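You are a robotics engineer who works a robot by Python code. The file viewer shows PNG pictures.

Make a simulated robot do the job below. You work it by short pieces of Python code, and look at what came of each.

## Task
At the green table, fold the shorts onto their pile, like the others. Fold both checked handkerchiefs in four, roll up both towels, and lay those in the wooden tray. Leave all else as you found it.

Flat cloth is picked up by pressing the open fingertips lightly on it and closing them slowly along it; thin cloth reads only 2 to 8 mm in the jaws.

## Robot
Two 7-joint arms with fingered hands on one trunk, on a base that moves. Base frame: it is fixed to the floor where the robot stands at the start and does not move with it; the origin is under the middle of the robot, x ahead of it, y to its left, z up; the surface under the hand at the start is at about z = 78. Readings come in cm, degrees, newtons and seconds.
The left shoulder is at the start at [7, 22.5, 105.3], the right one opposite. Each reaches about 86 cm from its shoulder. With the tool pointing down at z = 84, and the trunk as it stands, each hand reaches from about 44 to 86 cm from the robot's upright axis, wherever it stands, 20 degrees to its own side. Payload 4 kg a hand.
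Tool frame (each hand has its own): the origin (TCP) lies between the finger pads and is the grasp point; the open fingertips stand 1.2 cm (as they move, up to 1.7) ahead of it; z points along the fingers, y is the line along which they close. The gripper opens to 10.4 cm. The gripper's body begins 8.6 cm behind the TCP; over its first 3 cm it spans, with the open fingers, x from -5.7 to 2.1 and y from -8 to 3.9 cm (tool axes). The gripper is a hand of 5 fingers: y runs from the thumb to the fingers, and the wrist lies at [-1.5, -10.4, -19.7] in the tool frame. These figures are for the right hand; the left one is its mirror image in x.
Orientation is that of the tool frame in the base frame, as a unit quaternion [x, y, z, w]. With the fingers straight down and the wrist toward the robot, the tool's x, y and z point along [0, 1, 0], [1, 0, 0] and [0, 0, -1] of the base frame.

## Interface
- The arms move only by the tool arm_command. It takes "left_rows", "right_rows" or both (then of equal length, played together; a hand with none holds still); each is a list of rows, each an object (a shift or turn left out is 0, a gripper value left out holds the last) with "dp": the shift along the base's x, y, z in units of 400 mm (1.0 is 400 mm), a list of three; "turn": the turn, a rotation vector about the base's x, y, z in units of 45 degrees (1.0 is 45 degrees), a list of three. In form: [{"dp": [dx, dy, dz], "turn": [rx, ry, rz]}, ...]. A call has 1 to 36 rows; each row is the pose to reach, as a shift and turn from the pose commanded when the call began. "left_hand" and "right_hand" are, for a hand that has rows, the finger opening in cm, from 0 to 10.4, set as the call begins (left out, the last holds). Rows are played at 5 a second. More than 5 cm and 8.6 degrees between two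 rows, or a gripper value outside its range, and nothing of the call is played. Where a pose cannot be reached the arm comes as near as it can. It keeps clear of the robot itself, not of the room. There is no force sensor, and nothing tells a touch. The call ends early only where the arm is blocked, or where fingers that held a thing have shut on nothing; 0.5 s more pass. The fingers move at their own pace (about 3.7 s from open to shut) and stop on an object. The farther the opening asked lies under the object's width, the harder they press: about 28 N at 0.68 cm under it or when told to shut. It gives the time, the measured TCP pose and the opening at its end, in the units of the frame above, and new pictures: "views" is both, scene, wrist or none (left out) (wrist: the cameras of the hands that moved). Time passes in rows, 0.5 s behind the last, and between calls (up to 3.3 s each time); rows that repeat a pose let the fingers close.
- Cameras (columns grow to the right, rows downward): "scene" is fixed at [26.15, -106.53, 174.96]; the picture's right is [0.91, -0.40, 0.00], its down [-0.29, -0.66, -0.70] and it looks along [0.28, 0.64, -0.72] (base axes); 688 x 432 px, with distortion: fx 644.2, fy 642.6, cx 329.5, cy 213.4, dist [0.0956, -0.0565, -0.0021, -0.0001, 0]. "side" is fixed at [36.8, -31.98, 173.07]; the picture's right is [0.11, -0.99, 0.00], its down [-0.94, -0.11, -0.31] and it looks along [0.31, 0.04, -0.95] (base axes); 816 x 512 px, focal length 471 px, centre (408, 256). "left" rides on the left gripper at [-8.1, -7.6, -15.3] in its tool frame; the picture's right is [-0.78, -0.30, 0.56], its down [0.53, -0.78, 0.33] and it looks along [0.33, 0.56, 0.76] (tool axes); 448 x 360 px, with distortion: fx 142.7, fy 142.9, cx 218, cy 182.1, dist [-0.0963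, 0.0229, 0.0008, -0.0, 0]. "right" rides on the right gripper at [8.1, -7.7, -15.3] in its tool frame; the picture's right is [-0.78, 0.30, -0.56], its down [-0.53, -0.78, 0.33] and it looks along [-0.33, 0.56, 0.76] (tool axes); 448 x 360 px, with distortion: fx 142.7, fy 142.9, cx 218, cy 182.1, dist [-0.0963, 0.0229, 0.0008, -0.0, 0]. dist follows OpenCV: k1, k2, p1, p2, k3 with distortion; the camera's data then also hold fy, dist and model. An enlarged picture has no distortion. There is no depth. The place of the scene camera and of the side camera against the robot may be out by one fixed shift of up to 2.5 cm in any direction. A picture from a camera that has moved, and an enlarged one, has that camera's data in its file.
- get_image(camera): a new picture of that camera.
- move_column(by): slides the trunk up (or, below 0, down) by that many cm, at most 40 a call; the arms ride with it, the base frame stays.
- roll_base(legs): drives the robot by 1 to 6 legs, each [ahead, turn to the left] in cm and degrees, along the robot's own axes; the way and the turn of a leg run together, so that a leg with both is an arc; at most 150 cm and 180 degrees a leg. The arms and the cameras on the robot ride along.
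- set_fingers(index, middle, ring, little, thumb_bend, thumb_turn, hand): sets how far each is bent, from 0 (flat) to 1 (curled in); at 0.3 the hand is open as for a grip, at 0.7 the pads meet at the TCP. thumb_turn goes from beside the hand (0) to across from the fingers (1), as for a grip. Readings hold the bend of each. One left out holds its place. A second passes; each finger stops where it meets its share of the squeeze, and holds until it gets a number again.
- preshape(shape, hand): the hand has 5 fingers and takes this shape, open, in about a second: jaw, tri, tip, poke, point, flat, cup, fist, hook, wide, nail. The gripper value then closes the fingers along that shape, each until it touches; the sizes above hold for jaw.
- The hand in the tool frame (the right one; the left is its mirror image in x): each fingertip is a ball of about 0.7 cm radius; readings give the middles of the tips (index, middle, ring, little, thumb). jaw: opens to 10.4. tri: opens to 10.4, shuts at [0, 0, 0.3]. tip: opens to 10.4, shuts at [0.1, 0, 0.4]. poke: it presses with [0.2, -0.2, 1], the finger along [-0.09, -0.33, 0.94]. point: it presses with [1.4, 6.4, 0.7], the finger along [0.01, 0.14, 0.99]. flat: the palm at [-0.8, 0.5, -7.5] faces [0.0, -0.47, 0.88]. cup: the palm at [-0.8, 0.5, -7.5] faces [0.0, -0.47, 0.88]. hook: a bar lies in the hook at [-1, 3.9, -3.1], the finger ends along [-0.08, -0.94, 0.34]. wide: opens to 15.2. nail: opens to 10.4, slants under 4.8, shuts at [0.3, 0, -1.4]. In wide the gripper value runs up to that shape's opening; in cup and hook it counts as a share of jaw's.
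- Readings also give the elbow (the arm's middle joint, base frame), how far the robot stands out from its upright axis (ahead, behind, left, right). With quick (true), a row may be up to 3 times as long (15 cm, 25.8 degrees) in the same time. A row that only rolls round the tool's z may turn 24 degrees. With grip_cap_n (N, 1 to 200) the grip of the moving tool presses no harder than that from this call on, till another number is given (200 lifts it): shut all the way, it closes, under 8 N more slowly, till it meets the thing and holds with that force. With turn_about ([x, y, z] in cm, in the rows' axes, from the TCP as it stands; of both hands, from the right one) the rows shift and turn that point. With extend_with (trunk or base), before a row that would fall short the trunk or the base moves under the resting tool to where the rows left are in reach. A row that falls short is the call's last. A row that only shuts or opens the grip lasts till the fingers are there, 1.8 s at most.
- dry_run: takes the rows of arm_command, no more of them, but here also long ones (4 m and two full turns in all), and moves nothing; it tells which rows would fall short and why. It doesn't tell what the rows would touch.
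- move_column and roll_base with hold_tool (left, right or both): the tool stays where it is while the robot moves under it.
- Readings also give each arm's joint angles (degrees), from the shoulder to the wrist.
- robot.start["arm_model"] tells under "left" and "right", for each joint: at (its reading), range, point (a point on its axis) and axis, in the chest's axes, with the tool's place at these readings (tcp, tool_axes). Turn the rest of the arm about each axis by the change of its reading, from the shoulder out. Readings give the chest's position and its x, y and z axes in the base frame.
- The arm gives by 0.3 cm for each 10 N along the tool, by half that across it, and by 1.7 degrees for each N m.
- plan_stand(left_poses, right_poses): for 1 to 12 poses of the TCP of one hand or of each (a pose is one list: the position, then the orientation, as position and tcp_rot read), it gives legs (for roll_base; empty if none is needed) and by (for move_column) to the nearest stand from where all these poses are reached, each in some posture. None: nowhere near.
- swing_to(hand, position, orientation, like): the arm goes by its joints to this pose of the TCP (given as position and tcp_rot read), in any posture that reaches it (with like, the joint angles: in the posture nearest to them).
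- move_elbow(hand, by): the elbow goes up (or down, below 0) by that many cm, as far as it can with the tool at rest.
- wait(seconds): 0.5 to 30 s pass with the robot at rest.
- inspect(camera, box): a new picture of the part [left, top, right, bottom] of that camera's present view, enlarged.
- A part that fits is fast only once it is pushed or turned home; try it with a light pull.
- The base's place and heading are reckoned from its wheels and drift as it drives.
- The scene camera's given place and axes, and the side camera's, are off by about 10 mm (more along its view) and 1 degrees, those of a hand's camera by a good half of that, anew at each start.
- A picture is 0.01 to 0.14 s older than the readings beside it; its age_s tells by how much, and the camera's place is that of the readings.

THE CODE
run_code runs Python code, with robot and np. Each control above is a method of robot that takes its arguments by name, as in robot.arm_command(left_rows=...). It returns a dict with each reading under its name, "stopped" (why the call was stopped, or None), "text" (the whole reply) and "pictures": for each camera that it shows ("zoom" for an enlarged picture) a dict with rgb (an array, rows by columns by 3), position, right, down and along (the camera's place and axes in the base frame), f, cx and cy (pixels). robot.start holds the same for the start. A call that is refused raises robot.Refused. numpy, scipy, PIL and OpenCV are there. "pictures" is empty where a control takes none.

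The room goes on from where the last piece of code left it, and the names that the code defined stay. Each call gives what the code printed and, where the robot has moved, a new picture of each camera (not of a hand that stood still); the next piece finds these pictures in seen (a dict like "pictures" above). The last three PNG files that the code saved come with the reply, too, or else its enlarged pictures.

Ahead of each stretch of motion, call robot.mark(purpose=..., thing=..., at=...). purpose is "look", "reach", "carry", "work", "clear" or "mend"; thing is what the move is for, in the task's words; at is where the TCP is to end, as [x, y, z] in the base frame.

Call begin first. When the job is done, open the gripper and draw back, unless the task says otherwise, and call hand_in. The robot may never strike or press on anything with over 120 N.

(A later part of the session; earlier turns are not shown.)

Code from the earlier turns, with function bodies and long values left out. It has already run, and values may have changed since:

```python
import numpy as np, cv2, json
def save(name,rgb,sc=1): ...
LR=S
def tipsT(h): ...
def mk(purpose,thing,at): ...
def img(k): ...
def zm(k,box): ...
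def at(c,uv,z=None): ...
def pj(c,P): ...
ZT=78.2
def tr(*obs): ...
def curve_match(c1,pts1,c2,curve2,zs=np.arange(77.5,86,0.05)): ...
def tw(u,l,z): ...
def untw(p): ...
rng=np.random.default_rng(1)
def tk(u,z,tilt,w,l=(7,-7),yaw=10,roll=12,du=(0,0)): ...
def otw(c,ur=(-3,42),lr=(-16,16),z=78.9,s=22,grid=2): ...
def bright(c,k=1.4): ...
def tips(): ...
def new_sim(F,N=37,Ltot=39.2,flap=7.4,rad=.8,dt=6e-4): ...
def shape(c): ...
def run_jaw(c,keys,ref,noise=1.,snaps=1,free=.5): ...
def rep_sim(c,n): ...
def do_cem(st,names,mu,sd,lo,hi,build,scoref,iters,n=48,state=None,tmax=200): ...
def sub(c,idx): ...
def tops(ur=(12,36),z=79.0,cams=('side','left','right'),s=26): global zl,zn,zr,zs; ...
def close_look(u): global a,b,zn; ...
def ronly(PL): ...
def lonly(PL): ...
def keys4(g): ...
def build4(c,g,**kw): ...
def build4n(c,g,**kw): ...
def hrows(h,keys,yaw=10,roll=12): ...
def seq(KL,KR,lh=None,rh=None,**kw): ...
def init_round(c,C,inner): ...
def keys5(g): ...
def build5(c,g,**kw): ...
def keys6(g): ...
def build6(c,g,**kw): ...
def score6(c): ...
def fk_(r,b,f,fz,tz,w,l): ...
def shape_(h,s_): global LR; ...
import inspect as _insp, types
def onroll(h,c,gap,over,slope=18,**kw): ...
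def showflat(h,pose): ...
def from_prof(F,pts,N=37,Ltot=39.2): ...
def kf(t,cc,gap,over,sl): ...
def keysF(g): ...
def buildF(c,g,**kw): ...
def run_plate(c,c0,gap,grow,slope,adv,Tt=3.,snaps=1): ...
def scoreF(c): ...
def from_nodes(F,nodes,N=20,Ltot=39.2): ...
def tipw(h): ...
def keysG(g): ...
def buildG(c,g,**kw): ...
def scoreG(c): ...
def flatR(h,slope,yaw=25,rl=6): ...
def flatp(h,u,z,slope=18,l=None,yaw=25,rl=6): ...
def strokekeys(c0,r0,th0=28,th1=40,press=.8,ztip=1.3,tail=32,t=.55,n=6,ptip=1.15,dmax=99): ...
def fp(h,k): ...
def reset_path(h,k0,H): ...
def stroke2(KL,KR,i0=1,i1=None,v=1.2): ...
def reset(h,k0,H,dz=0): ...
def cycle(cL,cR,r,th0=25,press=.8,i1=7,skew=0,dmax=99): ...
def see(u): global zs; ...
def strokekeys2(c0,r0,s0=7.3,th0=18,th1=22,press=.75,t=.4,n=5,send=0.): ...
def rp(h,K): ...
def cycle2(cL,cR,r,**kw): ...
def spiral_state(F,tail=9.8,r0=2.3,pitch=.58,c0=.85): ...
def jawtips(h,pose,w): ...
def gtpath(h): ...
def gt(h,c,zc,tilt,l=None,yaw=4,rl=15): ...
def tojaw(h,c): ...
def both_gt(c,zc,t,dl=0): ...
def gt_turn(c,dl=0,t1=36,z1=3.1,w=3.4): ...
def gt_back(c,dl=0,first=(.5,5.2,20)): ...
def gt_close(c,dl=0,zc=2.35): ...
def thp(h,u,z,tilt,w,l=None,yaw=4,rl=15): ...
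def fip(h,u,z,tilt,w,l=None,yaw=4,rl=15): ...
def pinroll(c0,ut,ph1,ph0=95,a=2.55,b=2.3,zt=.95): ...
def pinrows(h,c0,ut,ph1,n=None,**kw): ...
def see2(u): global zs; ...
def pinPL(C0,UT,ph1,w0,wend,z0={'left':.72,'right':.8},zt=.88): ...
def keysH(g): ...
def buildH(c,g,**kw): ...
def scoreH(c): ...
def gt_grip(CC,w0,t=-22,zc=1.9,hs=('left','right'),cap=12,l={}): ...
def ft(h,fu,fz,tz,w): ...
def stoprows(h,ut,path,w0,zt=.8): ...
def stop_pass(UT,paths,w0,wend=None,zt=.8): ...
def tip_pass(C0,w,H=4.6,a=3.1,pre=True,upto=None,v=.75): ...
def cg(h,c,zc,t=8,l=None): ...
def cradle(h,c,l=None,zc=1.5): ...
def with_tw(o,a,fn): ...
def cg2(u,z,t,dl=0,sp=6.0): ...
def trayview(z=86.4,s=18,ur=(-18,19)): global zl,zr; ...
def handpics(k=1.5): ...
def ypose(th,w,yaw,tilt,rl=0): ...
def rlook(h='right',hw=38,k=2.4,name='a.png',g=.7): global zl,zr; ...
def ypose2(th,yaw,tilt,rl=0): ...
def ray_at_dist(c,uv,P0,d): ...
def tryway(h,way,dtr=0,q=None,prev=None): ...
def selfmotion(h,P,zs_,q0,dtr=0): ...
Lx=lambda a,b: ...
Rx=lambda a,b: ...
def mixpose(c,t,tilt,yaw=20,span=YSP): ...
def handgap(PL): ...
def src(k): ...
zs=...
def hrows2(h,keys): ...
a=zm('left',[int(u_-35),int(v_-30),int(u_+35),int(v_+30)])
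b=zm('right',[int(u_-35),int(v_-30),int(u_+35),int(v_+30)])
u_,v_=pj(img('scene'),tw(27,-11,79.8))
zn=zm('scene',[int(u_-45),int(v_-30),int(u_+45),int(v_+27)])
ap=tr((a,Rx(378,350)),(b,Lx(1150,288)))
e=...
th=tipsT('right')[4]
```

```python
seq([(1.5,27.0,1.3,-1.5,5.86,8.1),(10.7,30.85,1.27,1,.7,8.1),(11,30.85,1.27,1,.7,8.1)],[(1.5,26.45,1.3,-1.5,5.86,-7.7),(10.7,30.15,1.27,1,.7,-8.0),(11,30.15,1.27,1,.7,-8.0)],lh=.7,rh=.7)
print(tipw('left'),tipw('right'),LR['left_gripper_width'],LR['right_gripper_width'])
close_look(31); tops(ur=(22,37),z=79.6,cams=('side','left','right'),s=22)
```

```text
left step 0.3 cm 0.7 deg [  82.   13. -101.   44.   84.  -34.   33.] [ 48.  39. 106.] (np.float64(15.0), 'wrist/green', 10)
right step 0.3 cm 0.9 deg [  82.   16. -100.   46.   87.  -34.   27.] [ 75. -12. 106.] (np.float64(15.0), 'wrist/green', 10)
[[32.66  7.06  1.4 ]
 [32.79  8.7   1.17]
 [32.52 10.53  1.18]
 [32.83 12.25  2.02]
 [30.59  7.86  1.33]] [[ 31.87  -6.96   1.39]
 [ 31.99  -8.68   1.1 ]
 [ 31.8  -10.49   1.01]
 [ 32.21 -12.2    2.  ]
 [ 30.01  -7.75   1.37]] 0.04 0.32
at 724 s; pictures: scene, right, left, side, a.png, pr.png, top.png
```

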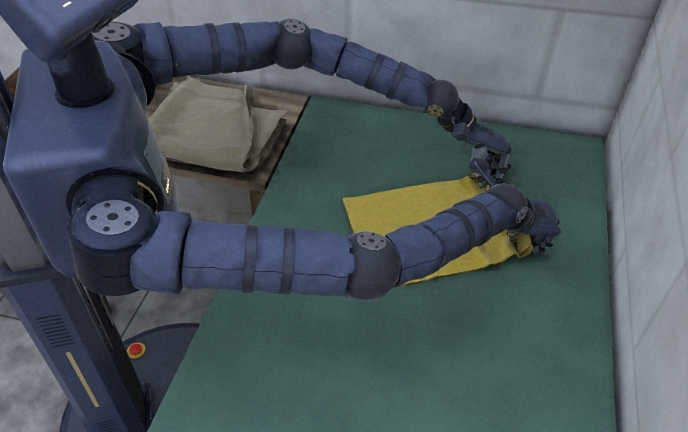

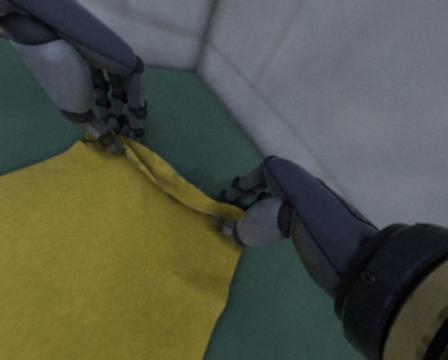

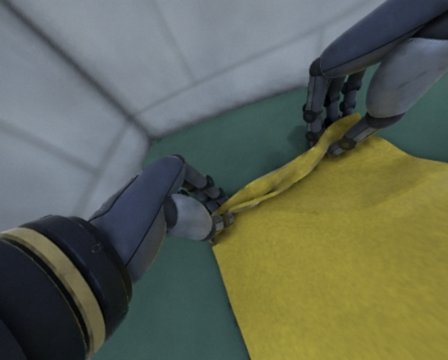

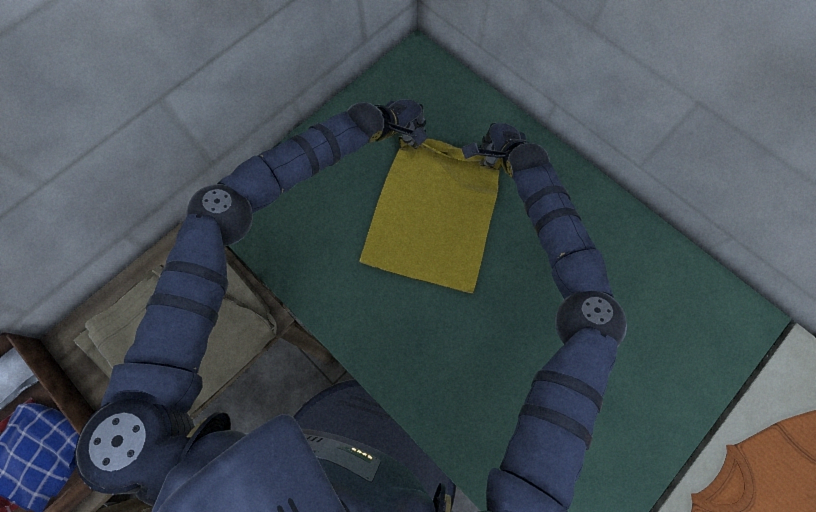

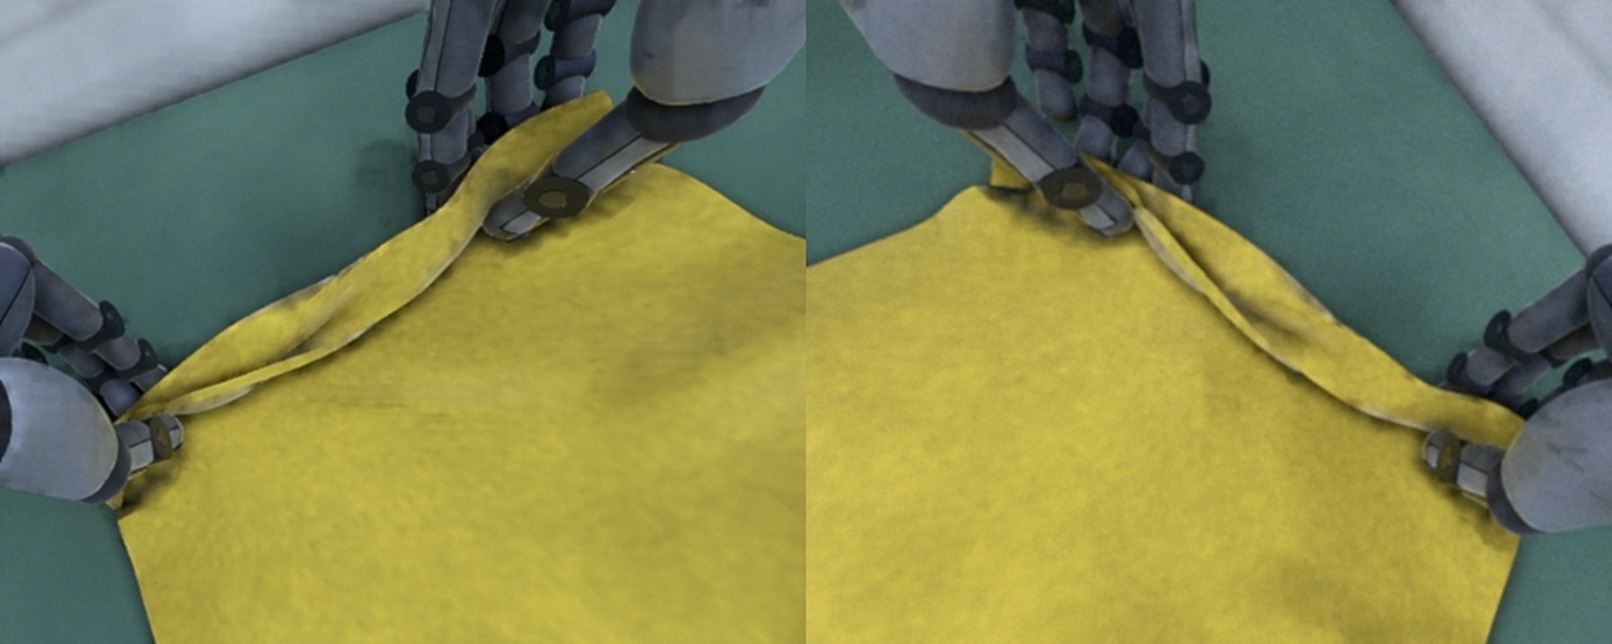

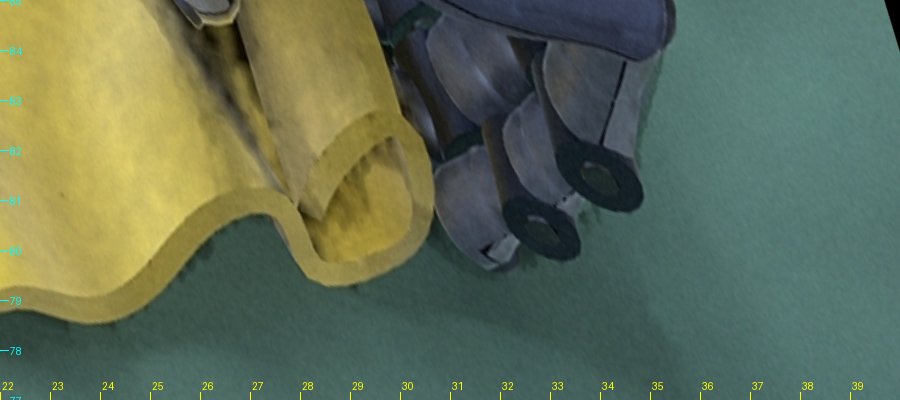

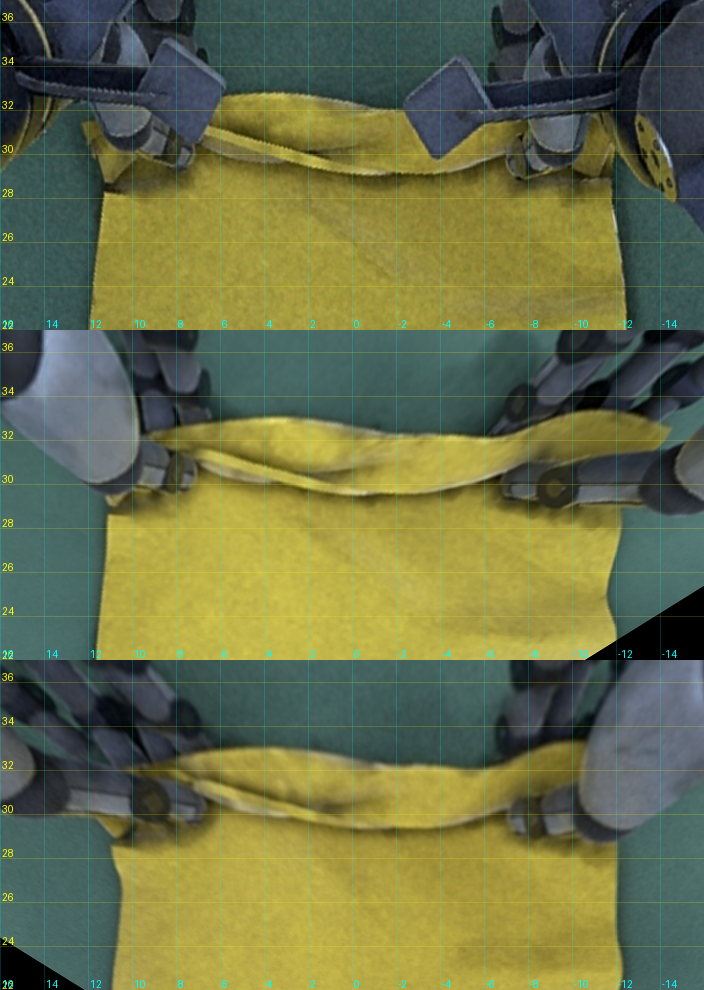

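```python
mk('mend','yellow towel',tk(27,2.3,-1,6)[0][0])
seq([(2,29.9,2.0,0,1.8,8.0),(5,28.4,2.4,-2,3.5,7.6),(9.5,26.9,2.3,-3,6.0,7.0),(10,26.9,2.3,-3,6.0,7.0)],None,lh=6)
print(tipw('left'),LR['left_gripper_width'],LR['right_gripper_width'])
close_look(31); tops(ur=(22,37),z=79.4,cams=('side','left','right'),s=22)
```

```text
left step 0.5 cm 1.0 deg [  84.    9. -101.   40.   90.  -41.   28.] [ 50.  37. 107.] (np.float64(15.4), 'elbow/wallL', 0)
[[34.15  5.11  1.97]
 [34.43  6.87  1.68]
 [34.7   8.37  1.61]
 [35.29 10.05  2.52]
 [26.88  6.98  2.35]] 5.94 0.14
at 727 s; pictures: scene, left, side, a.png, pr.png, top.png
```

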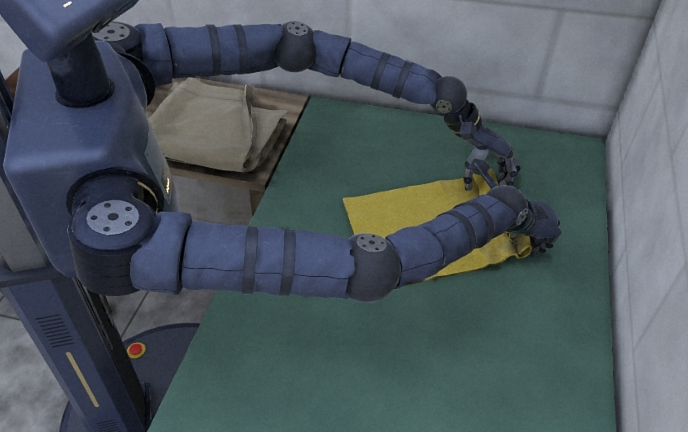

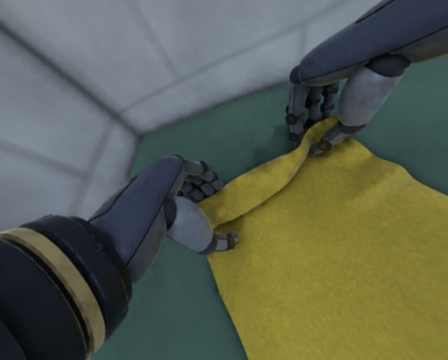

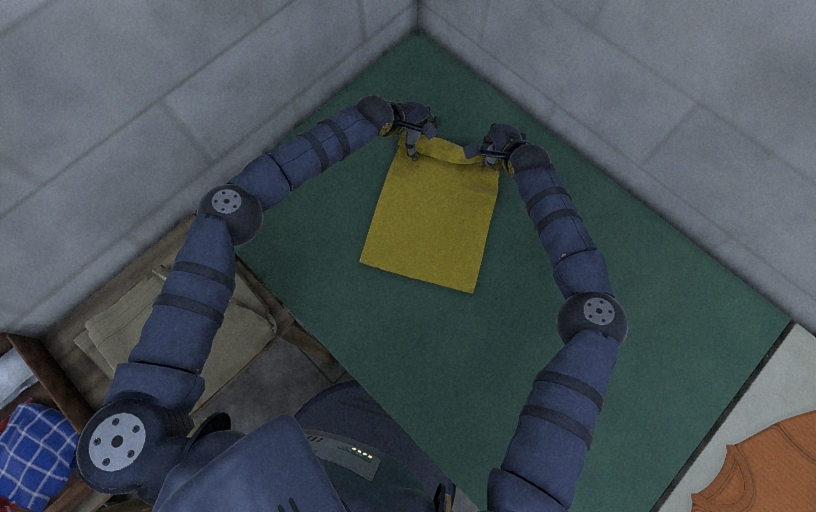

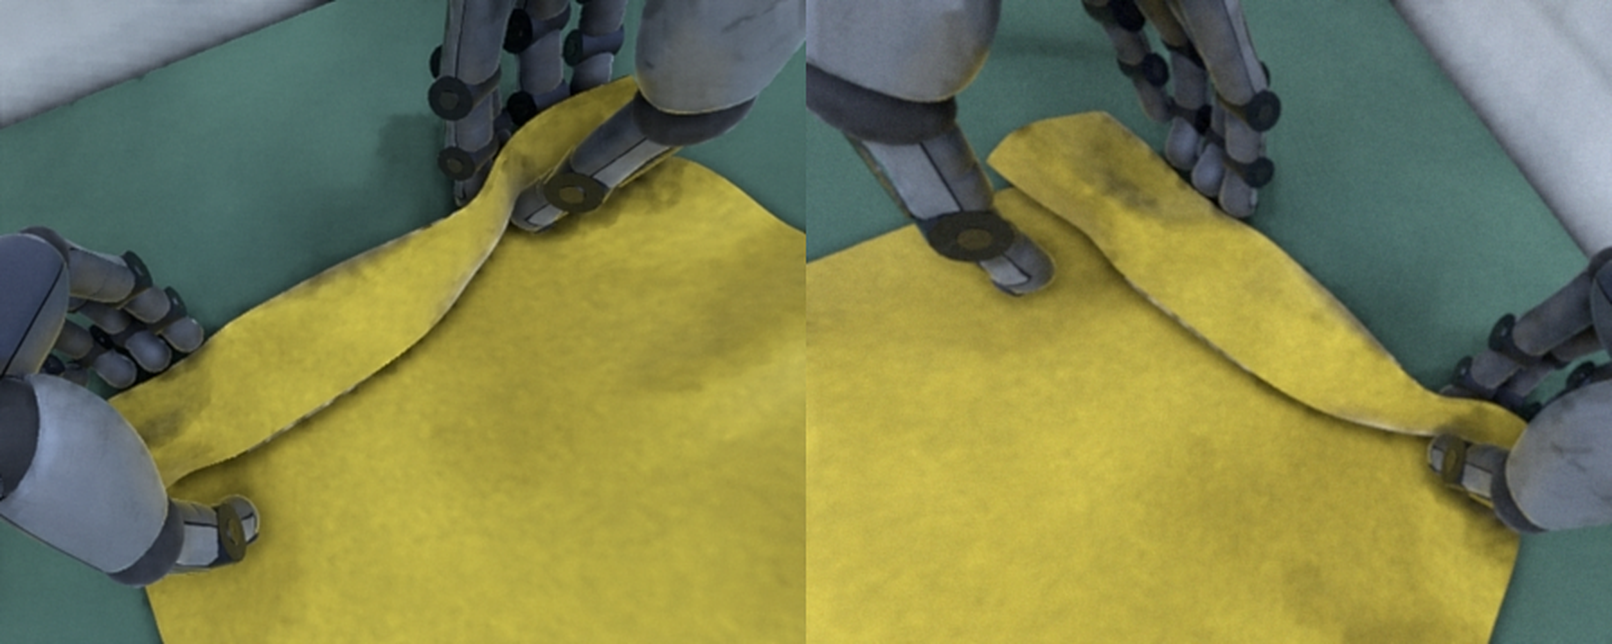

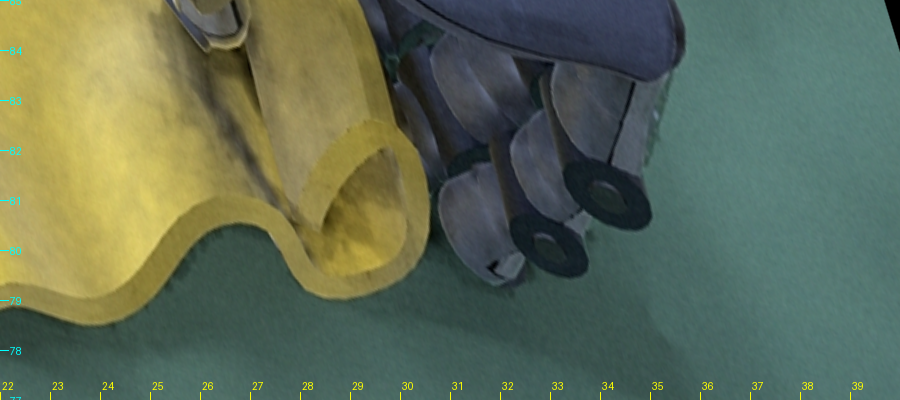

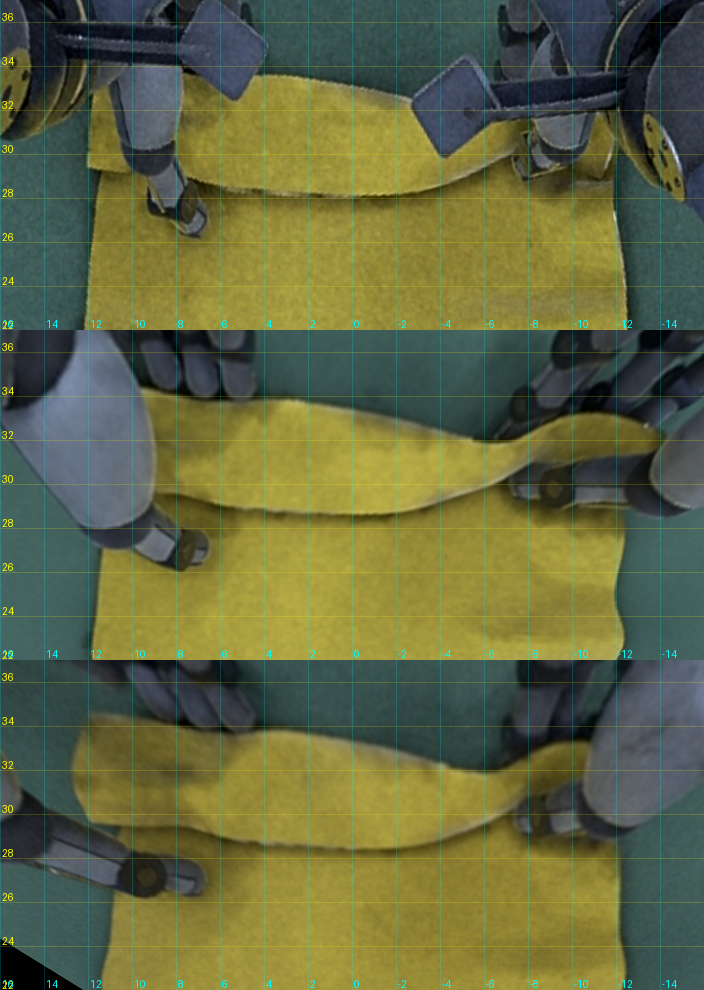

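```python
mk('work','roll up the yellow towel',tk(31,1.35,1,.7,l=(5.2,-8))[0][0])
seq([(2,27.1,2.0,-3,6.0,5.6),(4,27.4,1.36,-3,6.0,5.2)],[(4,30.9,1.3,1,.7,-8.15)])
seq([(9.5,31.25,1.32,0,.9,5.4),(10,31.25,1.32,0,.9,5.4)],[(5,31.2,1.3,1,.7,-8.2),(10,31.2,1.3,1,.7,-8.2)],lh=1.1)
print(tipw('left'),tipw('right'),LR['left_gripper_width'],LR['right_gripper_width'])
close_look(31); tops(ur=(22,37),z=79.6,cams=('side','left','right'),s=22)
```

```text
left step 0.9 cm 0.0 deg [ 82.   5. -99.  33.  91. -41.  25.] [ 51.  35. 106.] (np.float64(15.8), 'cam/green', 3)
right step 0.2 cm 0.0 deg [ 81.  14. -98.  41.  89. -35.  22.] [ 75. -11. 105.] (np.float64(15.1), 'wrist/green', 3)
left step 0.5 cm 0.7 deg [  82.    7. -100.   35.   88.  -36.   29.] [ 50.  36. 106.] (np.float64(15.3), 'wrist/green', 9)
right step 0.1 cm 0.0 deg [ 81.  14. -97.  40.  90. -35.  21.] [ 75. -11. 105.] (np.float64(15.1), 'wrist/green', 9)
[[33.12  4.54  1.44]
 [33.42  6.17  1.14]
 [33.21  7.97  1.05]
 [33.55  9.55  2.04]
 [31.27  5.38  1.55]] [[ 32.86  -7.37   1.43]
 [ 33.03  -8.97   1.12]
 [ 32.83 -10.78   1.02]
 [ 33.23 -12.5    1.99]
 [ 31.    -8.15   1.39]] 0.61 0.14
at 730 s; pictures: scene, right, left, side, a.png, pr.png, top.png
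```

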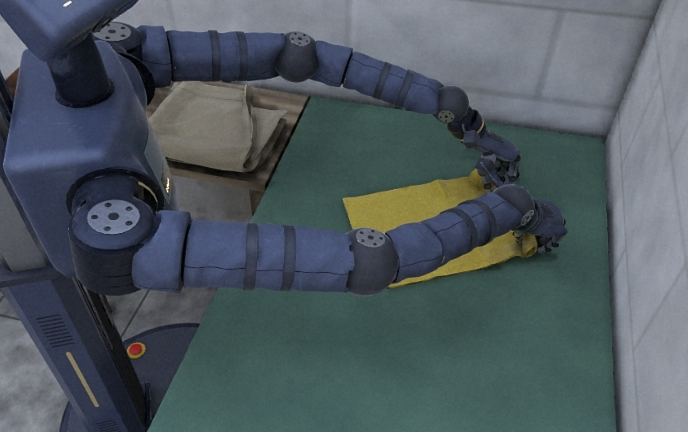

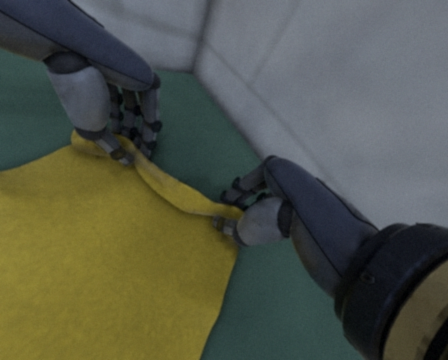

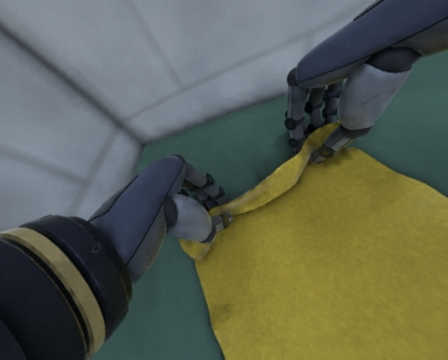

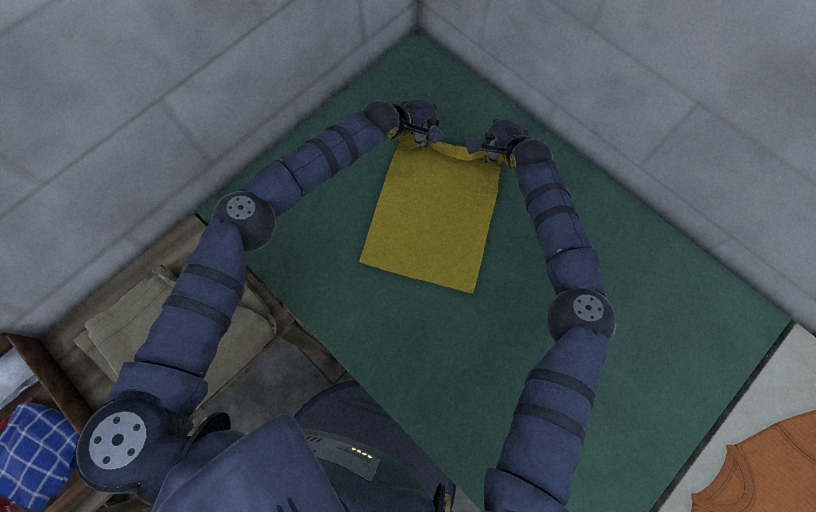

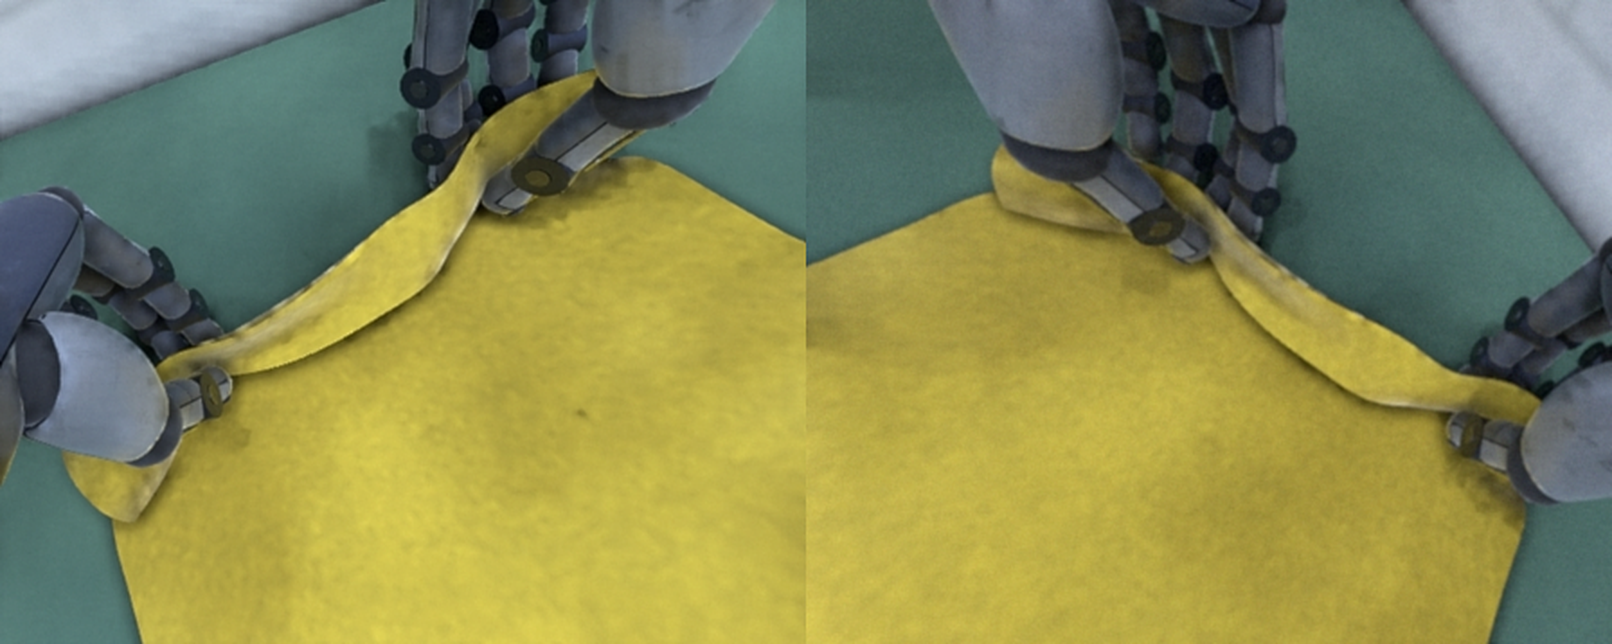

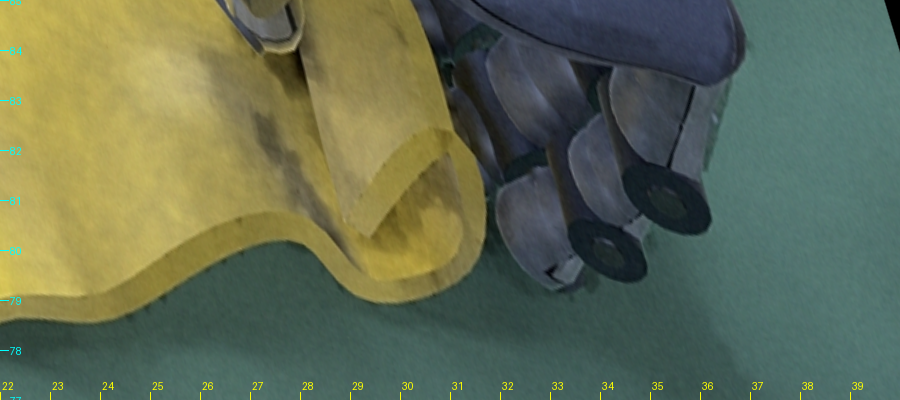

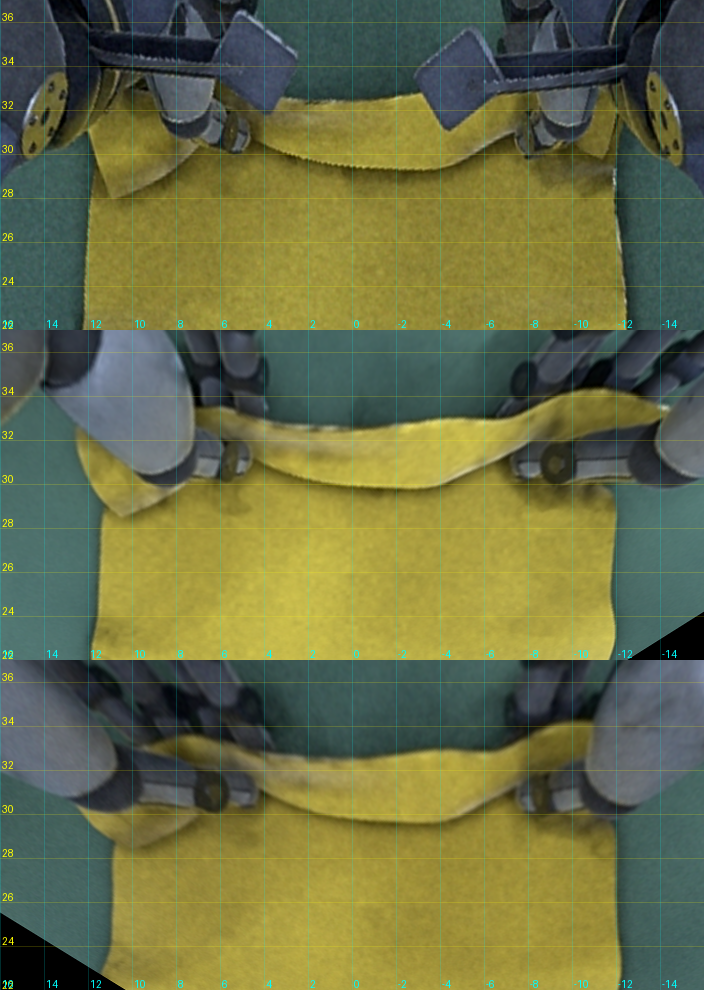

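```python
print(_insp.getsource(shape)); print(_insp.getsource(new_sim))
FAM=np.array([[1.8,.6,1.3,.10,.5],[1.9,.9,1.0,.15,.4],[1.95,.7,1.4,.06,.6],[2.0,1.0,1.3,.12,.5],[2.1,.7,1.0,.16,.7],[2.1,.85,1.5,.10,.45]])
def held_state(Ltop=3.7):
    s_=new_sim(FAM,N=27,Ltot=28.6)
    poly=np.array([0+.225j,18.9+.225j,18.65+(Ltop*.55)*1j,18.3+(Ltop-.3)*1j,17.8+Ltop*1j,17.5+(Ltop-.7)*1j,17.9+1.7j,17.9+.75j]); sl=np.r_[0,np.cumsum(np.abs(np.diff(poly)))]; sarr=np.arange(28)*s_.l+(sl[-1]-28.6)
    xx=np.interp(sarr,sl,poly.real)+1j*np.interp(sarr,sl,poly.imag); xx=np.where(sarr<0,sarr+.225j,xx); s_.x[:]=xx; s_.v[:]=0; s_.ss[:]=0; s_.sg[:]=0; s_.tf[:]=0; s_.ref=np.full(6,19.2)
    run_jaw(s_,[(0,.6,1.3,1.4,1.5),(.4,.2,1.2,1.4,.8),(.7,.2,1.2,1.4,.8)],s_.ref,noise=0,free=0); s_.log=[]; print('loop length',(sl[-1]-18.9).round(1)); return s_
stY=held_state(3.5)
KA=[(0,.2,1.2,1.4,.8),(.4,-.1,2.1,2.0,.8),(1.6,.3,2.4,2.0,4.3),(2.2,-2,2.95,2.1,4.3),(2.7,-4.2,2.8,2.1,4.3),(3.0,-5.5,2.7,2.1,4.3)]
KB=[(0,.2,1.2,1.4,.8),(.6,-.5,3.2,2.5,.8),(1.2,-2.0,4.1,2.7,.8),(1.6,-2.95,3.55,2.15,.8),(2.4,-2.2,2.5,2.0,.8),(3.6,-2.0,2.5,2.0,4.3),(4.4,-5.6,2.6,2.0,4.3),(4.7,-6.5,2.7,2.1,4.3)]
for nm,K in (('A',KA),('B',KB)):
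    c=rep_sim(stY,1); run_jaw(c,K,c.ref,noise=0,snaps=8,free=0); print(nm,np.round(shape(c),1)[[0,2,3,4]]); c.draw('sim%s.png'%nm,xr=(9,22),h=6,sc=9,cols=list(range(9)))
```

```text
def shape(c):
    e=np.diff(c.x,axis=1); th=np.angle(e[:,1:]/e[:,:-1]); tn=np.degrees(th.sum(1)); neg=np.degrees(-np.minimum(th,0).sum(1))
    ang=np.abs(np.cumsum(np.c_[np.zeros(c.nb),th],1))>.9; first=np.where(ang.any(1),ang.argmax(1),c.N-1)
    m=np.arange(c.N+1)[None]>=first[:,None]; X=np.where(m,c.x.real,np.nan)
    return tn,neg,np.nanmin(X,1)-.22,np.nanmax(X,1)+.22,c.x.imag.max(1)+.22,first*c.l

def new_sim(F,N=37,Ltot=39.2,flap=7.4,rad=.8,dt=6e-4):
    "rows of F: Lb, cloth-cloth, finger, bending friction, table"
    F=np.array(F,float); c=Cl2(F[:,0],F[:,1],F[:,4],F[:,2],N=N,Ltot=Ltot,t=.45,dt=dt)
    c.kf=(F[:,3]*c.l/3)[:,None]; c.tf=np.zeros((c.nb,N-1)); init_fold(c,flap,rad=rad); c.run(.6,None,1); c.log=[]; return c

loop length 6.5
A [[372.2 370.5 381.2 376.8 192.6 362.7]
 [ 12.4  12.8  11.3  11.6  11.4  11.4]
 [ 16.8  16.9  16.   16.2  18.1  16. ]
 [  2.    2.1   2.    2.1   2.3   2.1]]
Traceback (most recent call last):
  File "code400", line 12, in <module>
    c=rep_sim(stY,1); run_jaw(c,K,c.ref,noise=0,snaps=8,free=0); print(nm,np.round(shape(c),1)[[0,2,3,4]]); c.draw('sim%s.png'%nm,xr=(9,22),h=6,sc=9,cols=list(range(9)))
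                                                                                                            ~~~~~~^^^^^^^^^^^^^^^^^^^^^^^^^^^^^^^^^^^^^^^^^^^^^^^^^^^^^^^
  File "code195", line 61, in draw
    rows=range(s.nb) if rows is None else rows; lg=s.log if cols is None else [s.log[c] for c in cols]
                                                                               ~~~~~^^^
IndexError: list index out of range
at 730 s; pictures: none, as the robot has not moved
```

```python
for nm,K in (('A',KA),('B',KB)):
    c=rep_sim(stY,1); run_jaw(c,K,c.ref,noise=0,snaps=8,free=0); print(nm,len(c.log),np.round(shape(c),1)[[0,2,3,4]]); c.draw('sim%s.png'%nm,xr=(9,22),h=6,sc=13)
```

```text
A 8 [[372.2 370.5 381.2 376.8 192.6 362.7]
 [ 12.4  12.8  11.3  11.6  11.4  11.4]
 [ 16.8  16.9  16.   16.2  18.1  16. ]
 [  2.    2.1   2.    2.1   2.3   2.1]]
B 8 [[365.3 366.3 365.7 361.6 361.8 361.7]
 [ 11.4  11.2  11.   10.2  10.5   9.7]
 [ 16.   15.9  16.   15.7  16.   15.6]
 [  2.    2.    2.    2.1   2.2   2.1]]
at 730 s; pictures: simA.png, simB.png
```

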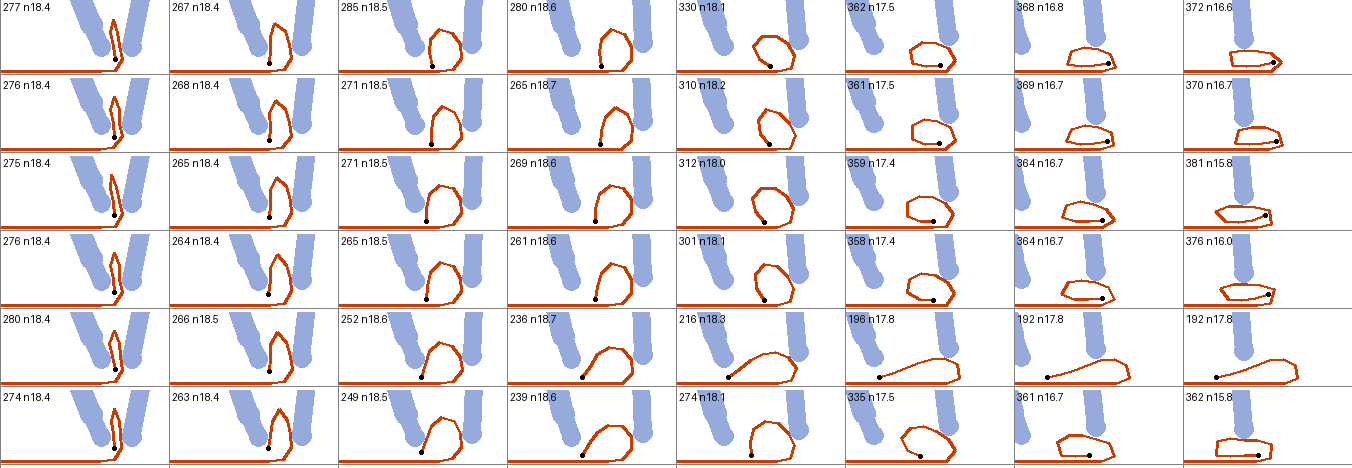

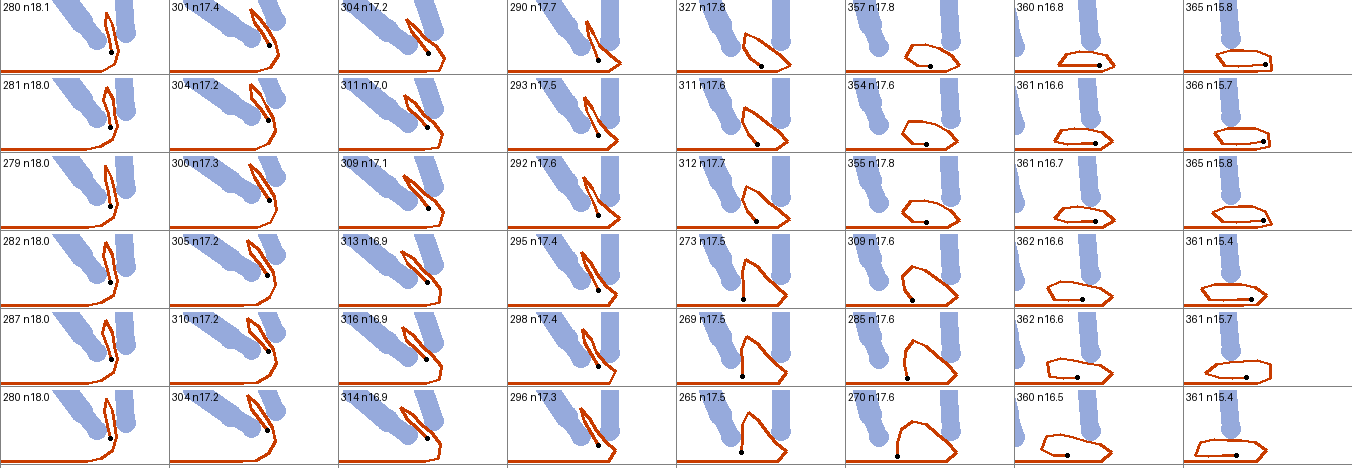

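```python
seq(*[[(3,31.0+d,3.1,20,w,l+sg*.2),(6,30.0+d,3.7,43,w,l+sg*.35),(8,28.9+d,2.9,43,w,l+sg*.35),(10,28.3+d,2.3,40,w,l+sg*.3)] for d,w,l,sg in ((.05,.9,5.4,1),(0,.7,-8.2,-1))])
print(tipw('left'),tipw('right'),LR['left_gripper_width'],LR['right_gripper_width'])
close_look(30); tops(ur=(20,36),z=79.8,cams=('side',),s=24)
```

```text
left step 0.9 cm 7.5 deg [ 67.  24. -94.  76. -20. -44. 116.] [42. 42. 99.] (np.float64(5.3), 'wrist/green', 7)
right step 0.9 cm 7.5 deg [ 56.  30. -76.  78. -22. -32. 103.] [ 73. -23.  95.] (np.float64(5.1), 'wrist/green', 7)
[[29.69  5.17  3.54]
 [30.01  6.81  3.25]
 [29.75  8.6   2.76]
 [29.24 10.15  3.44]
 [28.27  5.63  2.26]] [[ 29.67  -7.99   3.41]
 [ 29.82  -9.57   3.03]
 [ 29.53 -11.29   2.44]
 [ 29.1  -13.13   3.31]
 [ 28.16  -8.46   2.11]] 0.43 0.14
at 733 s; pictures: scene, right, left, side, a.png, pr.png, top.png
```

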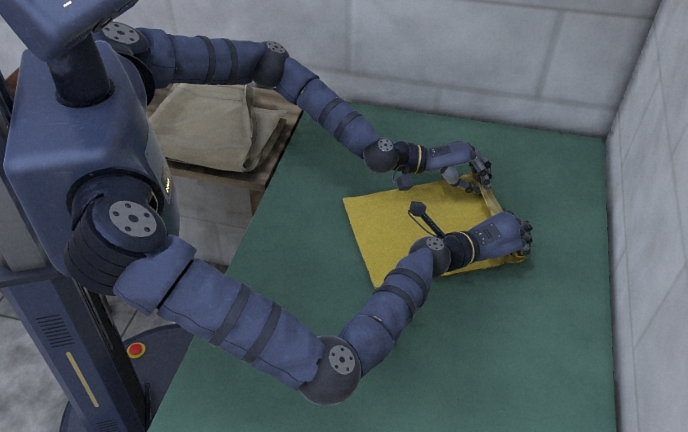

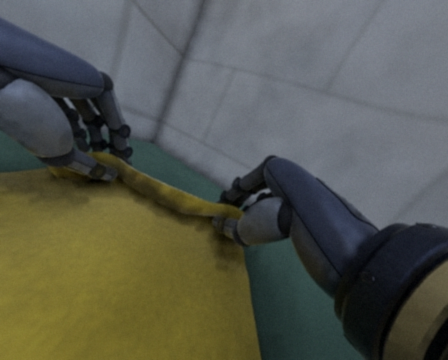

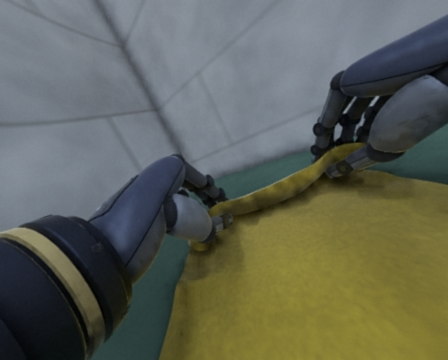

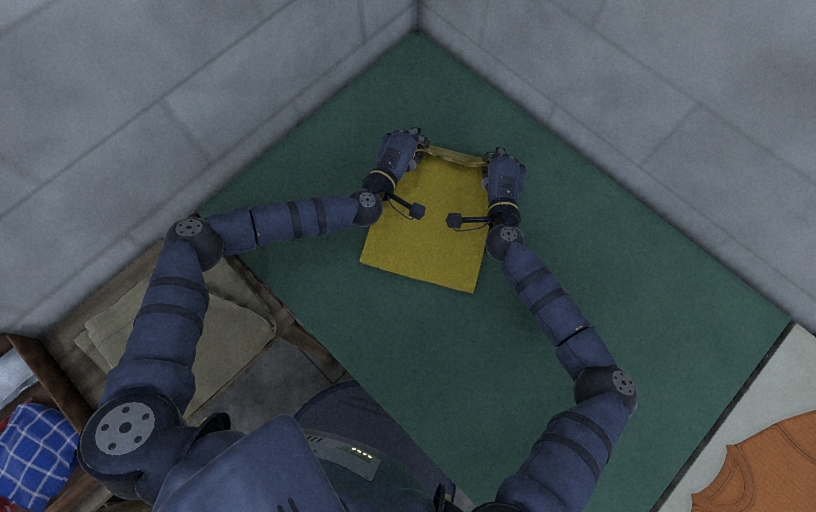

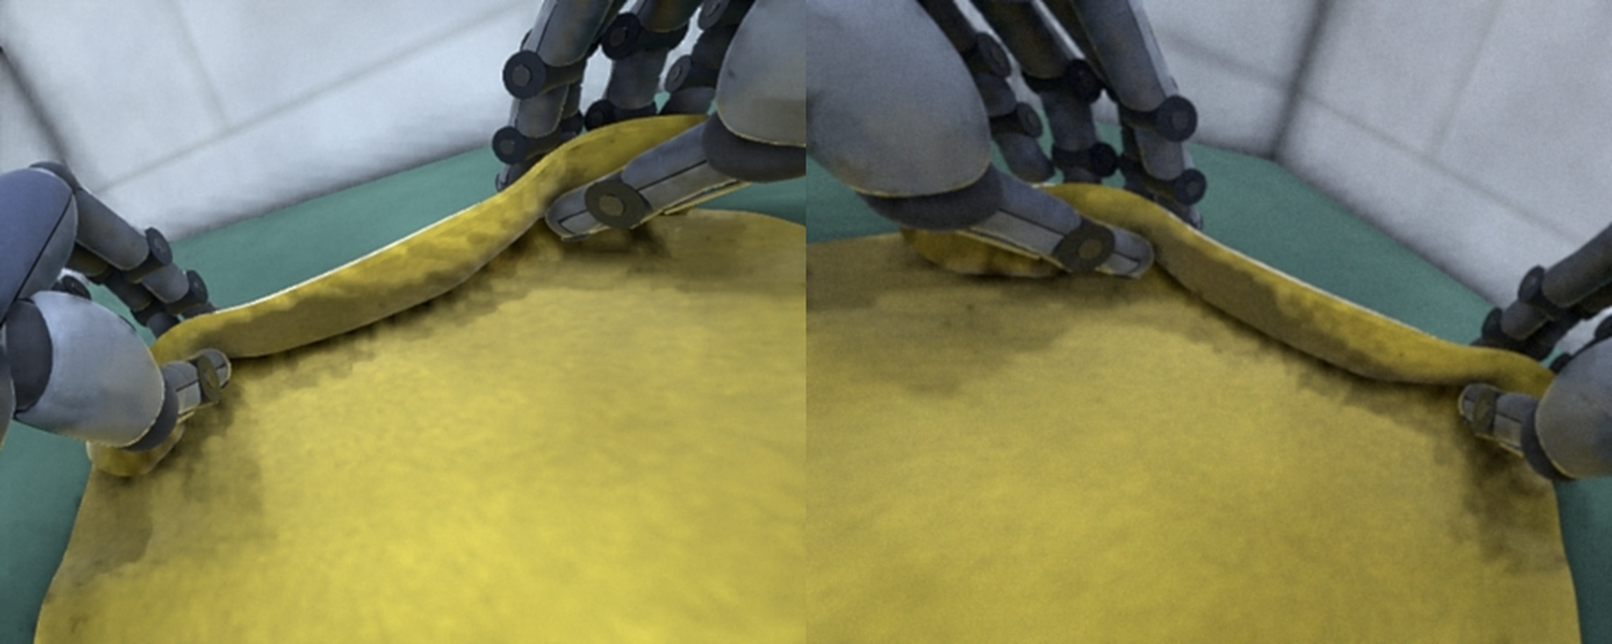

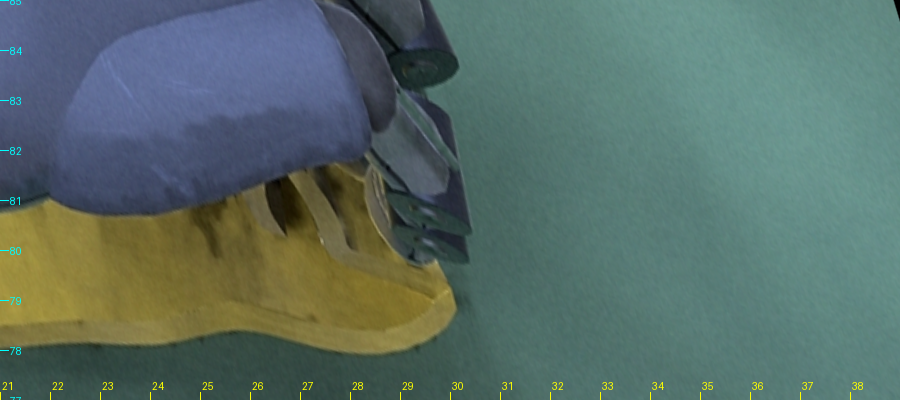

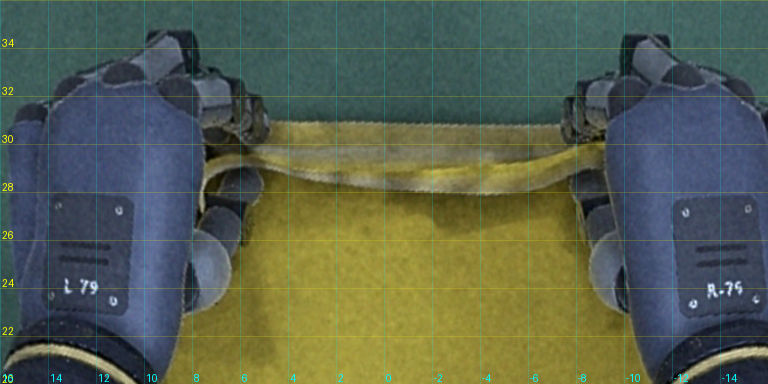

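```python
stB=rep_sim(stY,1); run_jaw(stB,[(0,.2,1.2,1.4,.8),(.6,-.3,3.8,3.1,.8),(1.2,-1.7,5.2,3.7,.8),(1.6,-2.8,4.4,2.9,.8),(2.0,-3.1,3.4,2.2,.8)],stB.ref,noise=0,free=0); stB.log=[]
print(np.round(shape(stB),1)); stB.ref=np.full(6,19.2-3.1)   # ref = finger position now (u=29.85)
def keys7(g):
    return [(0,0,3.4,2.2,.8),(.5,g['f1'],g['z1'],g['t1'],.8+(g['w']-.8)*.4),(1.25,g['f2'],g['z2'],g['t2'],g['w']),(1.6,g['f3'],g['z3'],2.05,g['w']),(2.0,g['f4'],g['z4'],2.05,g['w']),(2.5,g['f5'],g['z5'],2.1,g['w']),(3.0,g['f6'],g['z6'],2.2,g['w'])]
def build7(c,g,**kw):
    g=dict(g); c.x00=c.x[:,0].real.copy()
    if kw.pop('jit',True):
        du=rng.uniform(-.3,.3,c.nb); dz=rng.uniform(-.15,.15,c.nb)
        for k in '23456': g['f'+k]=g['f'+k]+du; g['z'+k]=g['z'+k]+dz
    run_jaw(c,keys7(g),c.ref,noise=0,free=0,**kw)
def score7(c):
    tn,neg,a,b,h,s0=shape(c); W=b-a
    return np.clip((tn-300)/100,-.5,2.6)-.25*np.maximum(0,W-4.0)-.004*np.maximum(0,neg-40)-.002*np.maximum(0,c.fmax-40)-.2*np.maximum(0,c.x00-c.x[:,0].real-.3)
N7=['w','f1','z1','t1','f2','z2','t2','f3','z3','f4','z4','f5','z5','f6','z6']
mu=[4.3,1.0,2.7,2.0,1.6,1.2,2.0,.4,1.7,-1.0,2.6,-3,3.3,-5.2,3.4]; sd=[.4,.5,.5,.15,.5,.4,.15,.5,.4,.6,.4,.7,.3,.8,.3]
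lo=[3.5,-1,1.2,1.8,-1,.85,1.8,-3,.85,-5,1.2,-7,1.5,-9,2]; hi=[5.5,3,5,3,3.5,4,3,3,4,2,5,1,5,0,5]
S7=do_cem(stB,N7,mu,sd,lo,hi,build7,score7,13,tmax=230)
c=rep_sim(stB,1); build7(c,dict(zip(N7,S7['mu'])),snaps=9,jit=False); print(np.round(shape(c),1)[[0,2,3,4]]); c.draw('simA.png',xr=(7,20),h=6,sc=12)
```

```text
[[295.8 308.4 299.8 309.9 314.4 311.2]
 [ 21.2  22.8  22.4  17.8  18.5  13.5]
 [ 14.   13.7  13.9  13.5  13.6  13.4]
 [ 17.6  17.1  17.5  17.1  17.1  17. ]
 [  4.2   4.6   4.3   4.6   4.7   4.6]
 [ 20.1  20.1  20.1  20.1  20.1  20.1]]
cand 0.29 best 0.47 elite 0.36 all 0.11 | cand 0.29 best 0.44 elite 0.36 all 0.16 | cand 0.34 best 0.57 elite 0.43 all 0.24 | cand 0.23 best 0.53 elite 0.47 all 0.31 | cand 0.50 best 0.56 elite 0.53 all 0.39 | cand 0.55 best 0.59 elite 0.56 all 0.50 | cand 0.60 best 0.60 elite 0.59 all 0.52 | cand 0.61 best 0.61 elite 0.60 all 0.54 | cand 0.61 best 0.61 elite 0.60 all 0.56 | cand 0.60 best 0.61 elite 0.60 all 0.56 | cand 0.60 best 0.62 elite 0.61 all 0.58 | cand 0.59 best 0.61 elite 0.60 all 0.58 | cand 0.61 best 0.63 elite 0.62 all 0.59 | 
{'w': 3.8, 'f1': 1.7, 'z1': 1.31, 't1': 2.02, 'f2': 2.31, 'z2': 2.06, 't2': 2.1, 'f3': 0.88, 'z3': 2.65, 'f4': 0.04, 'z4': 3.02, 'f5': -3.41, 'z5': 3.35, 'f6': -5.61, 'z6': 3.8}
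[[362.  365.2 366.5 369.5 372.7 370.7]
 [ 12.1  12.   12.1  11.8  11.6  11.7]
 [ 16.5  16.4  16.2  16.   15.9  15.9]
 [  2.6   2.7   2.9   2.8   2.8   2.9]]
at 733 s; pictures: simA.png
```

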